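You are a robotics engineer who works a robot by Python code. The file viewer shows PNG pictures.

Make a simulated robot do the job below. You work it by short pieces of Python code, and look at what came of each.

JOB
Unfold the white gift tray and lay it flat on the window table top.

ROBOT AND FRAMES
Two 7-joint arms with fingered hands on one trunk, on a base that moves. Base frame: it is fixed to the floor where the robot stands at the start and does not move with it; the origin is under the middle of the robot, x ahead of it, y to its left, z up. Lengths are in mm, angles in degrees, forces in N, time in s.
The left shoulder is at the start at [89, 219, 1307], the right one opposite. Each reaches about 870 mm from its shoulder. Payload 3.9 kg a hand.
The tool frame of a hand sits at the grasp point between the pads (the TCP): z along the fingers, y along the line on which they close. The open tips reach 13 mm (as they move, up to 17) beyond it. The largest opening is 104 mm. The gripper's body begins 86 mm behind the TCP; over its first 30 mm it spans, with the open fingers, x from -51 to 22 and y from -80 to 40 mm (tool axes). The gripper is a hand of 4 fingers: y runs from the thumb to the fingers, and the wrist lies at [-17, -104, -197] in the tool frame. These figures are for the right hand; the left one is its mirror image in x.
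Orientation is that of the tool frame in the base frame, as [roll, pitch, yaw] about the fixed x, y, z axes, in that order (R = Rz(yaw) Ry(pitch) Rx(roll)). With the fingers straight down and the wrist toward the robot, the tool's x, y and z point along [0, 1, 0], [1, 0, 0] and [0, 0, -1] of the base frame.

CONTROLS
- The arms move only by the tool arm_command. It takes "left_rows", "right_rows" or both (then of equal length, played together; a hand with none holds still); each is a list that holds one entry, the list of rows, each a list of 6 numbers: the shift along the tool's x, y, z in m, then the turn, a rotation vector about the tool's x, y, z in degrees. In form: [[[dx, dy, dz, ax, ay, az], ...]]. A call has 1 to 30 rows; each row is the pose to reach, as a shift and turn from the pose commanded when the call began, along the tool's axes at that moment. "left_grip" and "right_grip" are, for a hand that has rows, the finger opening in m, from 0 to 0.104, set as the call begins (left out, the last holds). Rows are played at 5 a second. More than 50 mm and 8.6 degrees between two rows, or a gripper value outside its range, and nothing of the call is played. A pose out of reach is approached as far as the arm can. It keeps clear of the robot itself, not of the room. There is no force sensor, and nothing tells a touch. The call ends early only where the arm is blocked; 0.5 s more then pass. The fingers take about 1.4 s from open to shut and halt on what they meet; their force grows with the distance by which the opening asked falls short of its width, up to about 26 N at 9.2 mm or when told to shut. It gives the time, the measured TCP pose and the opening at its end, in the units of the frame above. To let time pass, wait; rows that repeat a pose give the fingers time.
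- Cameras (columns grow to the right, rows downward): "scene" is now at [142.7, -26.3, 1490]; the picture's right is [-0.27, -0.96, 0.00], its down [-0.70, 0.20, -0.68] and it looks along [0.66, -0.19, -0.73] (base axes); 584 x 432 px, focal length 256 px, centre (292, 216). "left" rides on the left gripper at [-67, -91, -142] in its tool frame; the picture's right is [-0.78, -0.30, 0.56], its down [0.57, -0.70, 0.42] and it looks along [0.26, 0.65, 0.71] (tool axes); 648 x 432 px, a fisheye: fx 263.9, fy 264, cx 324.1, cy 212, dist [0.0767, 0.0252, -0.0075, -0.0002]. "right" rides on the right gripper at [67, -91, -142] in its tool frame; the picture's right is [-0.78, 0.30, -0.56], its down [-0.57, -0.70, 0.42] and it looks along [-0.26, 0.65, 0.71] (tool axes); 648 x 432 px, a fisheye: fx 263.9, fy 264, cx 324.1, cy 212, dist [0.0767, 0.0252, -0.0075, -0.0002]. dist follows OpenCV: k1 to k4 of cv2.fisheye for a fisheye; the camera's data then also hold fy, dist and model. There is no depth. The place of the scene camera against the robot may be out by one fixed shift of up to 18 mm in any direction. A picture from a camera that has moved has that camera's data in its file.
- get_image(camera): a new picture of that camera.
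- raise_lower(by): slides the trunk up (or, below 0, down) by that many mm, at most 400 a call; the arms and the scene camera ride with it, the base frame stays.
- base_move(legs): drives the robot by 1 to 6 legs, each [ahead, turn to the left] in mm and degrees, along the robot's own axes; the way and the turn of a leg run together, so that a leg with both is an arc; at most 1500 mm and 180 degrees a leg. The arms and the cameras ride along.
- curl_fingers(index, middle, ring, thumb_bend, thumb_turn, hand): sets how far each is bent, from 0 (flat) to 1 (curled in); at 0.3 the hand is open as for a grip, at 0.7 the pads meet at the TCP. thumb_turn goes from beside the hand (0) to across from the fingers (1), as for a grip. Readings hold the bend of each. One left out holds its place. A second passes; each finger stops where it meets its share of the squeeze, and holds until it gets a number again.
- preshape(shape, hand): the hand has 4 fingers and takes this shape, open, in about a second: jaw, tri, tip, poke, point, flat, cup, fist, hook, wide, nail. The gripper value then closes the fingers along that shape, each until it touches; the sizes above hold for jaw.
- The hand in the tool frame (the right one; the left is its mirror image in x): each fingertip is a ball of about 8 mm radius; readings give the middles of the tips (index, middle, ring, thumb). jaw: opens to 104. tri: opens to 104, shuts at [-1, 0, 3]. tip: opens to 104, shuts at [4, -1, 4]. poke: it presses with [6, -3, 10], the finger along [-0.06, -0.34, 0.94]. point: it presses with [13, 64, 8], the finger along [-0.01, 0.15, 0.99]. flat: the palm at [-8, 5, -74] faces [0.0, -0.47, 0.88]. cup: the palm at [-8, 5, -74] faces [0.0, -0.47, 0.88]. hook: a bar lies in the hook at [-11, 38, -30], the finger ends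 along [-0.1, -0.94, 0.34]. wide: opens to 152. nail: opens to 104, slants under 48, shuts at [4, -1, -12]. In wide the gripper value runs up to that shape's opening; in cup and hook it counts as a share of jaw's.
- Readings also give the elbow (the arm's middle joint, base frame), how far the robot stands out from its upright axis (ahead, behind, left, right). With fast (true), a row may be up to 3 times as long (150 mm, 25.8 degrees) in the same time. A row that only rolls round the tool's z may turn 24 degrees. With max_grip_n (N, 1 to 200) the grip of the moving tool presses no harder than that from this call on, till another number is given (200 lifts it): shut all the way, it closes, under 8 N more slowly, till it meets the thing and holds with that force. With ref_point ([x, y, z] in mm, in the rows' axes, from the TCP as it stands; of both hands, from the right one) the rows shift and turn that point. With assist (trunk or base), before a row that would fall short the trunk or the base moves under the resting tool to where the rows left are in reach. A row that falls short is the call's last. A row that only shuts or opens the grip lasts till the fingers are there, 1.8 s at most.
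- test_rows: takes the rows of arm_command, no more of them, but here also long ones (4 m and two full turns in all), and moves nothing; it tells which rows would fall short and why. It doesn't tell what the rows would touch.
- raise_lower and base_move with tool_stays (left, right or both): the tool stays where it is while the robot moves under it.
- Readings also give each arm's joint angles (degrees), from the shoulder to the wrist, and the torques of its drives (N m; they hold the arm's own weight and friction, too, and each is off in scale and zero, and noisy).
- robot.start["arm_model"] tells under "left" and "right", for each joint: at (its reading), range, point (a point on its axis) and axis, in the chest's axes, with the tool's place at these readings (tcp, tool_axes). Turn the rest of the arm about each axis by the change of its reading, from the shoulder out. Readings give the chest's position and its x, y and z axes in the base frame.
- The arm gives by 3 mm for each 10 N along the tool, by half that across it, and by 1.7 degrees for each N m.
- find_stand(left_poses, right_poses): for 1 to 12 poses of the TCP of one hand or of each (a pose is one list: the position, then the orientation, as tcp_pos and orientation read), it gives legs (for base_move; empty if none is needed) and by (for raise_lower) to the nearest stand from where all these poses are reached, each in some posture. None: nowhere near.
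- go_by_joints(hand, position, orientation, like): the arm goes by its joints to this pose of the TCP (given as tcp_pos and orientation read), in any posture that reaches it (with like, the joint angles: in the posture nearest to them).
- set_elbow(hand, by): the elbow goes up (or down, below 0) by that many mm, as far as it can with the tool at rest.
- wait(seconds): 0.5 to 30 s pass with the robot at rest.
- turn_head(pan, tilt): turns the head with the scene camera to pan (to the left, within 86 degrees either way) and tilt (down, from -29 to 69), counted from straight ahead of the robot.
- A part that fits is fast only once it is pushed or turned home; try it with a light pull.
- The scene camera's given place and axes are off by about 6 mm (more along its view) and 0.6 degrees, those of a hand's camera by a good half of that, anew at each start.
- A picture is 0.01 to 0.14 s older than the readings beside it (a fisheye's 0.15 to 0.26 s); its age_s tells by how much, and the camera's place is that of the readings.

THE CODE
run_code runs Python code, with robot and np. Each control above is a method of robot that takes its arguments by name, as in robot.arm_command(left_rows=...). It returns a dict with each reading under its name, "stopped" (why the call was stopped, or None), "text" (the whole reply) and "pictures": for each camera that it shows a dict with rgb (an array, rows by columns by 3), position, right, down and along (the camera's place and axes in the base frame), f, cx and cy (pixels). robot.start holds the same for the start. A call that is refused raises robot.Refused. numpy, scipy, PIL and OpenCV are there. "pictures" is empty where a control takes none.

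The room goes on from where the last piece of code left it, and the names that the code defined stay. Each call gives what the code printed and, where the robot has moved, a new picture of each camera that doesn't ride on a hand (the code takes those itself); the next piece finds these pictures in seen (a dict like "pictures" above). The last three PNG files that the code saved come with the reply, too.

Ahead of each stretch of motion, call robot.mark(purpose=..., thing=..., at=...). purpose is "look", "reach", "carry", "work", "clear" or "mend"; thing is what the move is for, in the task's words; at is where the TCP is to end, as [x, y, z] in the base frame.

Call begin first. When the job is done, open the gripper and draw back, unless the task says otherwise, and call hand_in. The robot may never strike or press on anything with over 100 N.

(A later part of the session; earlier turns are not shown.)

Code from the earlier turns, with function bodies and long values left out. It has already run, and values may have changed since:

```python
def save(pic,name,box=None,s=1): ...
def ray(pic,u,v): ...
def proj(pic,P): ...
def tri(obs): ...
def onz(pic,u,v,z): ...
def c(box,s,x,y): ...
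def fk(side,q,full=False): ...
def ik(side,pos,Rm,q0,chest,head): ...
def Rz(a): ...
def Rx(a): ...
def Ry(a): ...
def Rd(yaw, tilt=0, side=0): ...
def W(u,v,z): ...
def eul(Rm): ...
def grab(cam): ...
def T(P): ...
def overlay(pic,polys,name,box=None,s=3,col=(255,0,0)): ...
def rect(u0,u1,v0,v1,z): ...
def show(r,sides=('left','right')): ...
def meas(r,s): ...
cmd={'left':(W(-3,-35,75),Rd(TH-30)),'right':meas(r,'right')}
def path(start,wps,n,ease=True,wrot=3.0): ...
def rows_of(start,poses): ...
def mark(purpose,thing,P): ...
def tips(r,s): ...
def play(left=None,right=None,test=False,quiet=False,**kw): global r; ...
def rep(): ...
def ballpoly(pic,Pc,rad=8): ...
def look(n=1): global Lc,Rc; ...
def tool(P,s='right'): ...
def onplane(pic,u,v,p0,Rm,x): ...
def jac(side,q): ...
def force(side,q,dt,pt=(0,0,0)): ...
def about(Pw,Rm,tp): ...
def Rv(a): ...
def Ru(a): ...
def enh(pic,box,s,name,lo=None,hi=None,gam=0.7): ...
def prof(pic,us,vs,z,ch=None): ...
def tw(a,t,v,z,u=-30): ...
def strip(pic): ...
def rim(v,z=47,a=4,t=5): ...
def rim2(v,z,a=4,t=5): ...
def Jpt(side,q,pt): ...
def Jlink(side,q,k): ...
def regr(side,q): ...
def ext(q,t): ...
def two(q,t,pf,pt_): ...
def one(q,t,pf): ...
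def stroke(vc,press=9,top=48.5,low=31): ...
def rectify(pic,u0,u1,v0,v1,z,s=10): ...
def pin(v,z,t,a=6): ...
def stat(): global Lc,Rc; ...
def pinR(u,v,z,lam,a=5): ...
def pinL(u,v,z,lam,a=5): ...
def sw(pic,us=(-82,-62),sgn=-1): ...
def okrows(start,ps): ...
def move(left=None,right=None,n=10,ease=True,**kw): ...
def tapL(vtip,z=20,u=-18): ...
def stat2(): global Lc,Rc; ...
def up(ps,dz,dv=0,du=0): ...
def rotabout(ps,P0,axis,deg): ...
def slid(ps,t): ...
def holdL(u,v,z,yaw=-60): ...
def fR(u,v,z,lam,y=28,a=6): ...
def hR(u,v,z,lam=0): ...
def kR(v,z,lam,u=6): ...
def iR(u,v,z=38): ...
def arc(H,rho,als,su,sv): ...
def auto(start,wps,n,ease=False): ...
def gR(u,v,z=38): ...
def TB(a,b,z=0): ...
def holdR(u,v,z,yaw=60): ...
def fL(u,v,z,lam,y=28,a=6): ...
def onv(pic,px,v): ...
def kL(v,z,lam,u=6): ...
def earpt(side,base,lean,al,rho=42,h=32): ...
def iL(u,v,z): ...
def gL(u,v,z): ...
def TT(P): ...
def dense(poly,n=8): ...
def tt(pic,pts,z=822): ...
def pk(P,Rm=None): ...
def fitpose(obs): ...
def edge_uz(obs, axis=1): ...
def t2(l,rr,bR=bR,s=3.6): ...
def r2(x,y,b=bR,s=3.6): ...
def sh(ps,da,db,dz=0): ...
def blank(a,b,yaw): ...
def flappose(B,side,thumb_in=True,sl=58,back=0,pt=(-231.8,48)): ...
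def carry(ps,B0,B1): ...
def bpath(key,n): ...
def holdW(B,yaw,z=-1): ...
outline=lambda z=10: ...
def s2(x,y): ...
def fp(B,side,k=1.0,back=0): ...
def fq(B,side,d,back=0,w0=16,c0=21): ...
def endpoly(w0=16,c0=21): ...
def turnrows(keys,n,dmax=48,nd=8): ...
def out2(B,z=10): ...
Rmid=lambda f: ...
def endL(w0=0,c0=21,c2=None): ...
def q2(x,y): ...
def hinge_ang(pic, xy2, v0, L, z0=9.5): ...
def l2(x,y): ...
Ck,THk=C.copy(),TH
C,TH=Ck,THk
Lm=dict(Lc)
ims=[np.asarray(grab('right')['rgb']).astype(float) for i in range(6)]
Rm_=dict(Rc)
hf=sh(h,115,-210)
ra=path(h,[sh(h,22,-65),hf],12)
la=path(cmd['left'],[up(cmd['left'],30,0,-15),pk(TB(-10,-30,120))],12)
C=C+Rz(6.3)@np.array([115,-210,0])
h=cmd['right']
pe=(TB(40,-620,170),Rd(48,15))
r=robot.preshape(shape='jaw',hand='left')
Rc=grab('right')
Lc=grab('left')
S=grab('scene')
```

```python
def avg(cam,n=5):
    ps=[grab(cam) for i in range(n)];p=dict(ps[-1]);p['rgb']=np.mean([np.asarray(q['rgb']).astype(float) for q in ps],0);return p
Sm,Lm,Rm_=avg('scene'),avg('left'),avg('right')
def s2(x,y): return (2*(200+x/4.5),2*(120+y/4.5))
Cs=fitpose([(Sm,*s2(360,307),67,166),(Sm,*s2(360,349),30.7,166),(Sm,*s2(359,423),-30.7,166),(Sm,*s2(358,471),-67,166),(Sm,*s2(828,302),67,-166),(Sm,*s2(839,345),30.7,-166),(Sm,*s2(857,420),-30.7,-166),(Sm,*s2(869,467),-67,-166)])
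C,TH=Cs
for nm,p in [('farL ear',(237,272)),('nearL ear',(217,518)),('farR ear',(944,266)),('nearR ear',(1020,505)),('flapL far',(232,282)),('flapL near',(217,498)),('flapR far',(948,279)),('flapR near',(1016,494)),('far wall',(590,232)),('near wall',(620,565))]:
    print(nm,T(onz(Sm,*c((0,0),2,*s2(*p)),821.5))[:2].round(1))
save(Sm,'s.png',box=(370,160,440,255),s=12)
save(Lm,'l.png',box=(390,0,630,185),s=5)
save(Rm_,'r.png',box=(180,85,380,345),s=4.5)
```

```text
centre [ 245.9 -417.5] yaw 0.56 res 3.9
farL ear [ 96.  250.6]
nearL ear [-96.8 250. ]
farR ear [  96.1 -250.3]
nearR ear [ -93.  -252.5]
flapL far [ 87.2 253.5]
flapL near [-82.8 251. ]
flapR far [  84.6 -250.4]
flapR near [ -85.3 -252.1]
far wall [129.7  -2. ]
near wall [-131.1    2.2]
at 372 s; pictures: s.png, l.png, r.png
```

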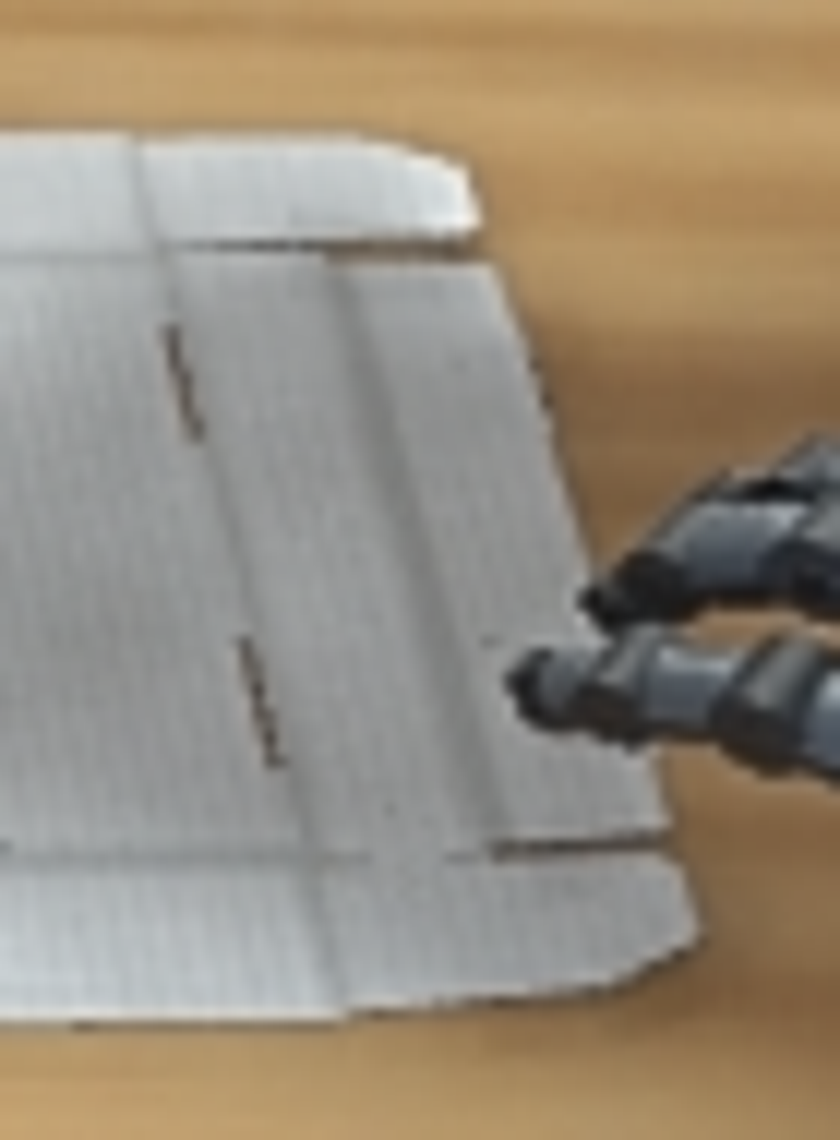

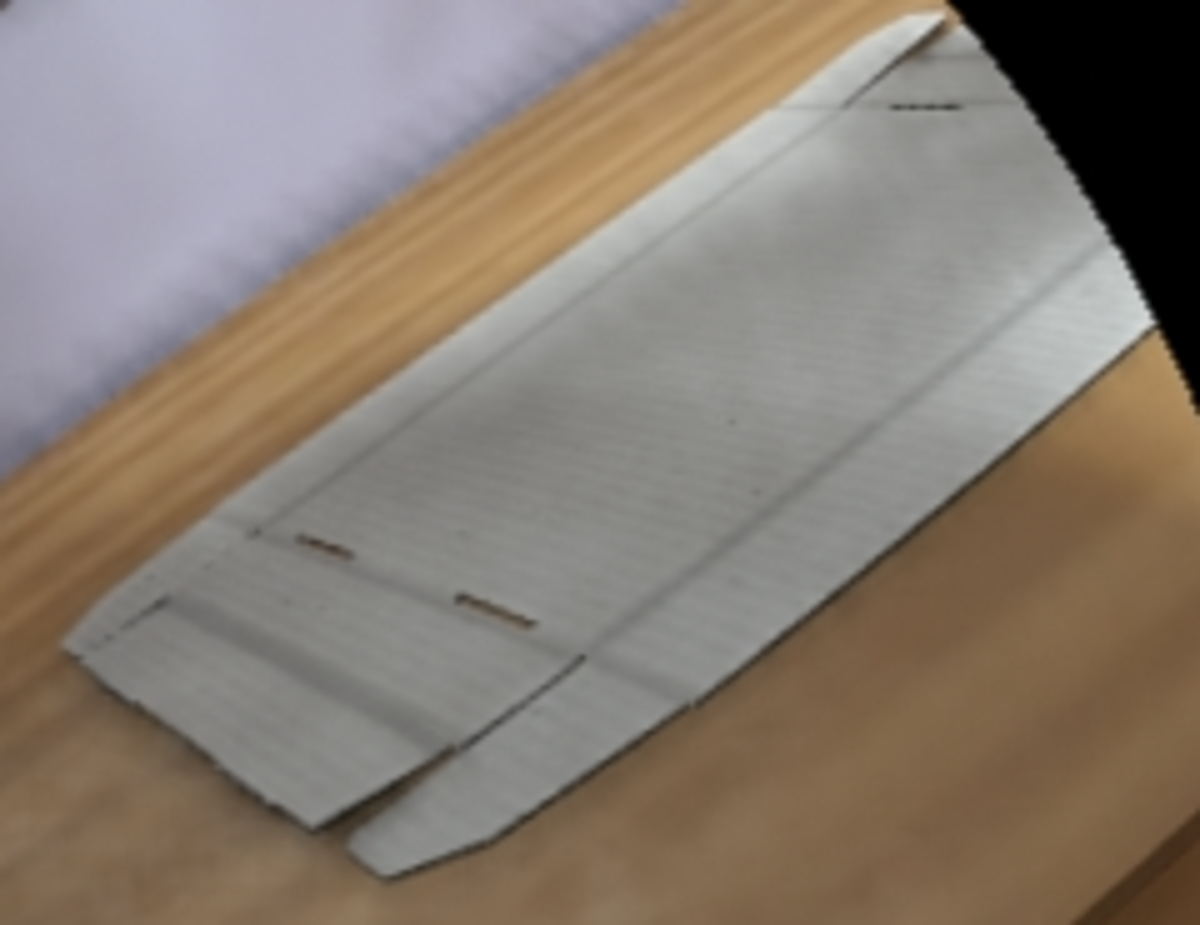

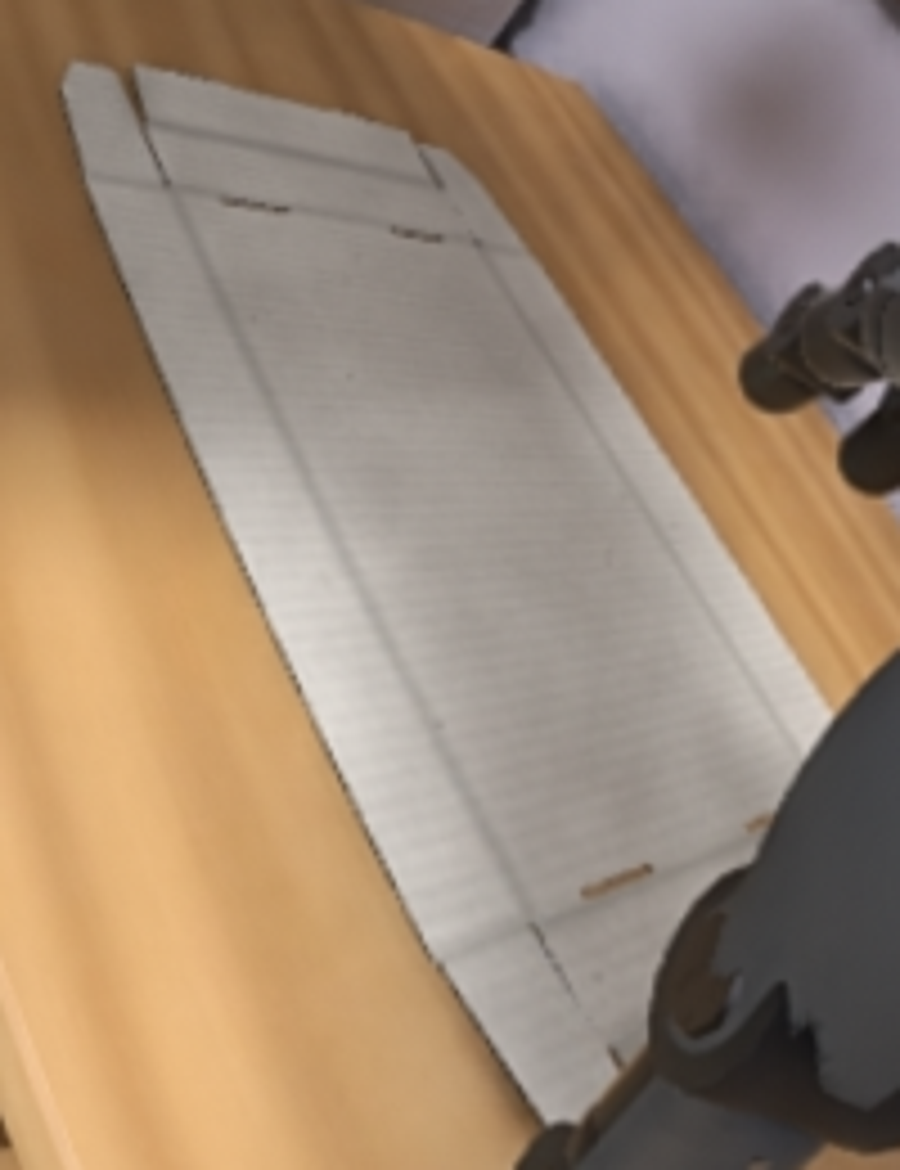

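```python
P0=robot.start['pictures']['scene']
Pb=TB(315,-297,8.5);print(proj(P0,Pb))
overlay(P0,[[Pb+np.array([dx,dy,0]) for dx,dy in [(-40,-40),(-40,40),(40,40),(40,-40),(-40,-40)]]],'s0.png',s=2.2)
save(Sm,'s.png',s=2.2)
```

```text
[276.3 195.6]
at 372 s; pictures: s0.png, s.png
```

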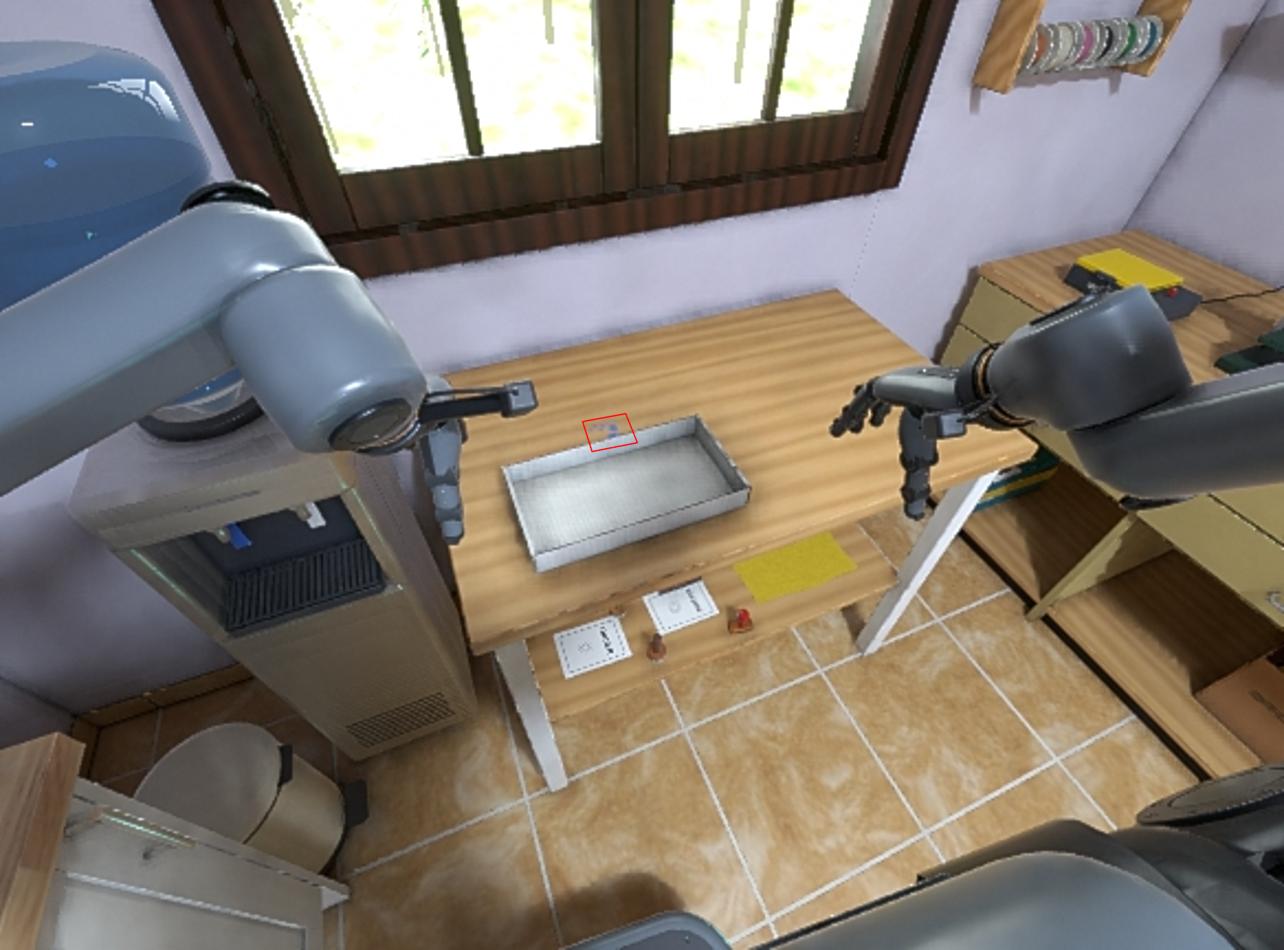

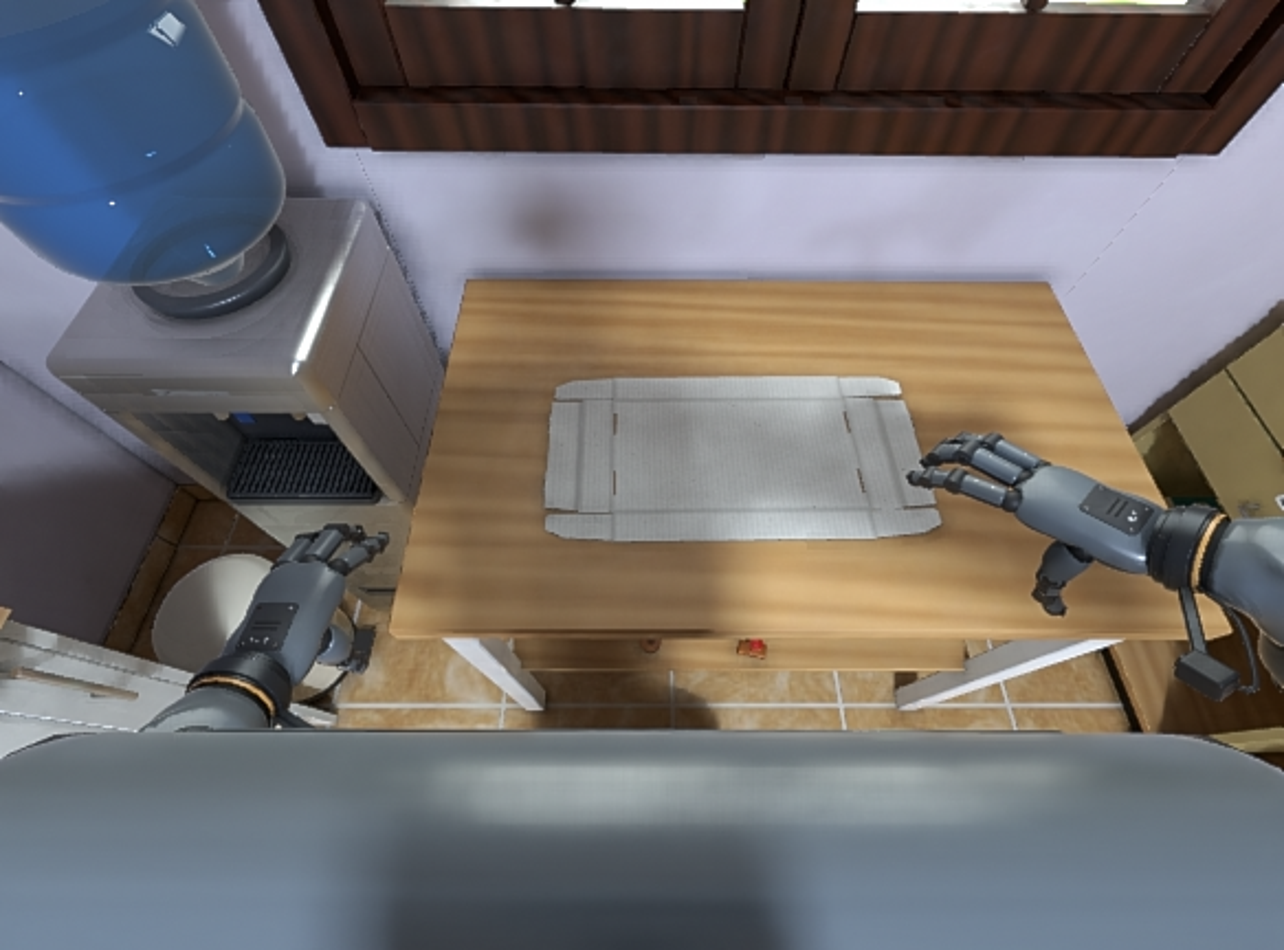

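Request:
hand_in()

```text
Handed in.
```

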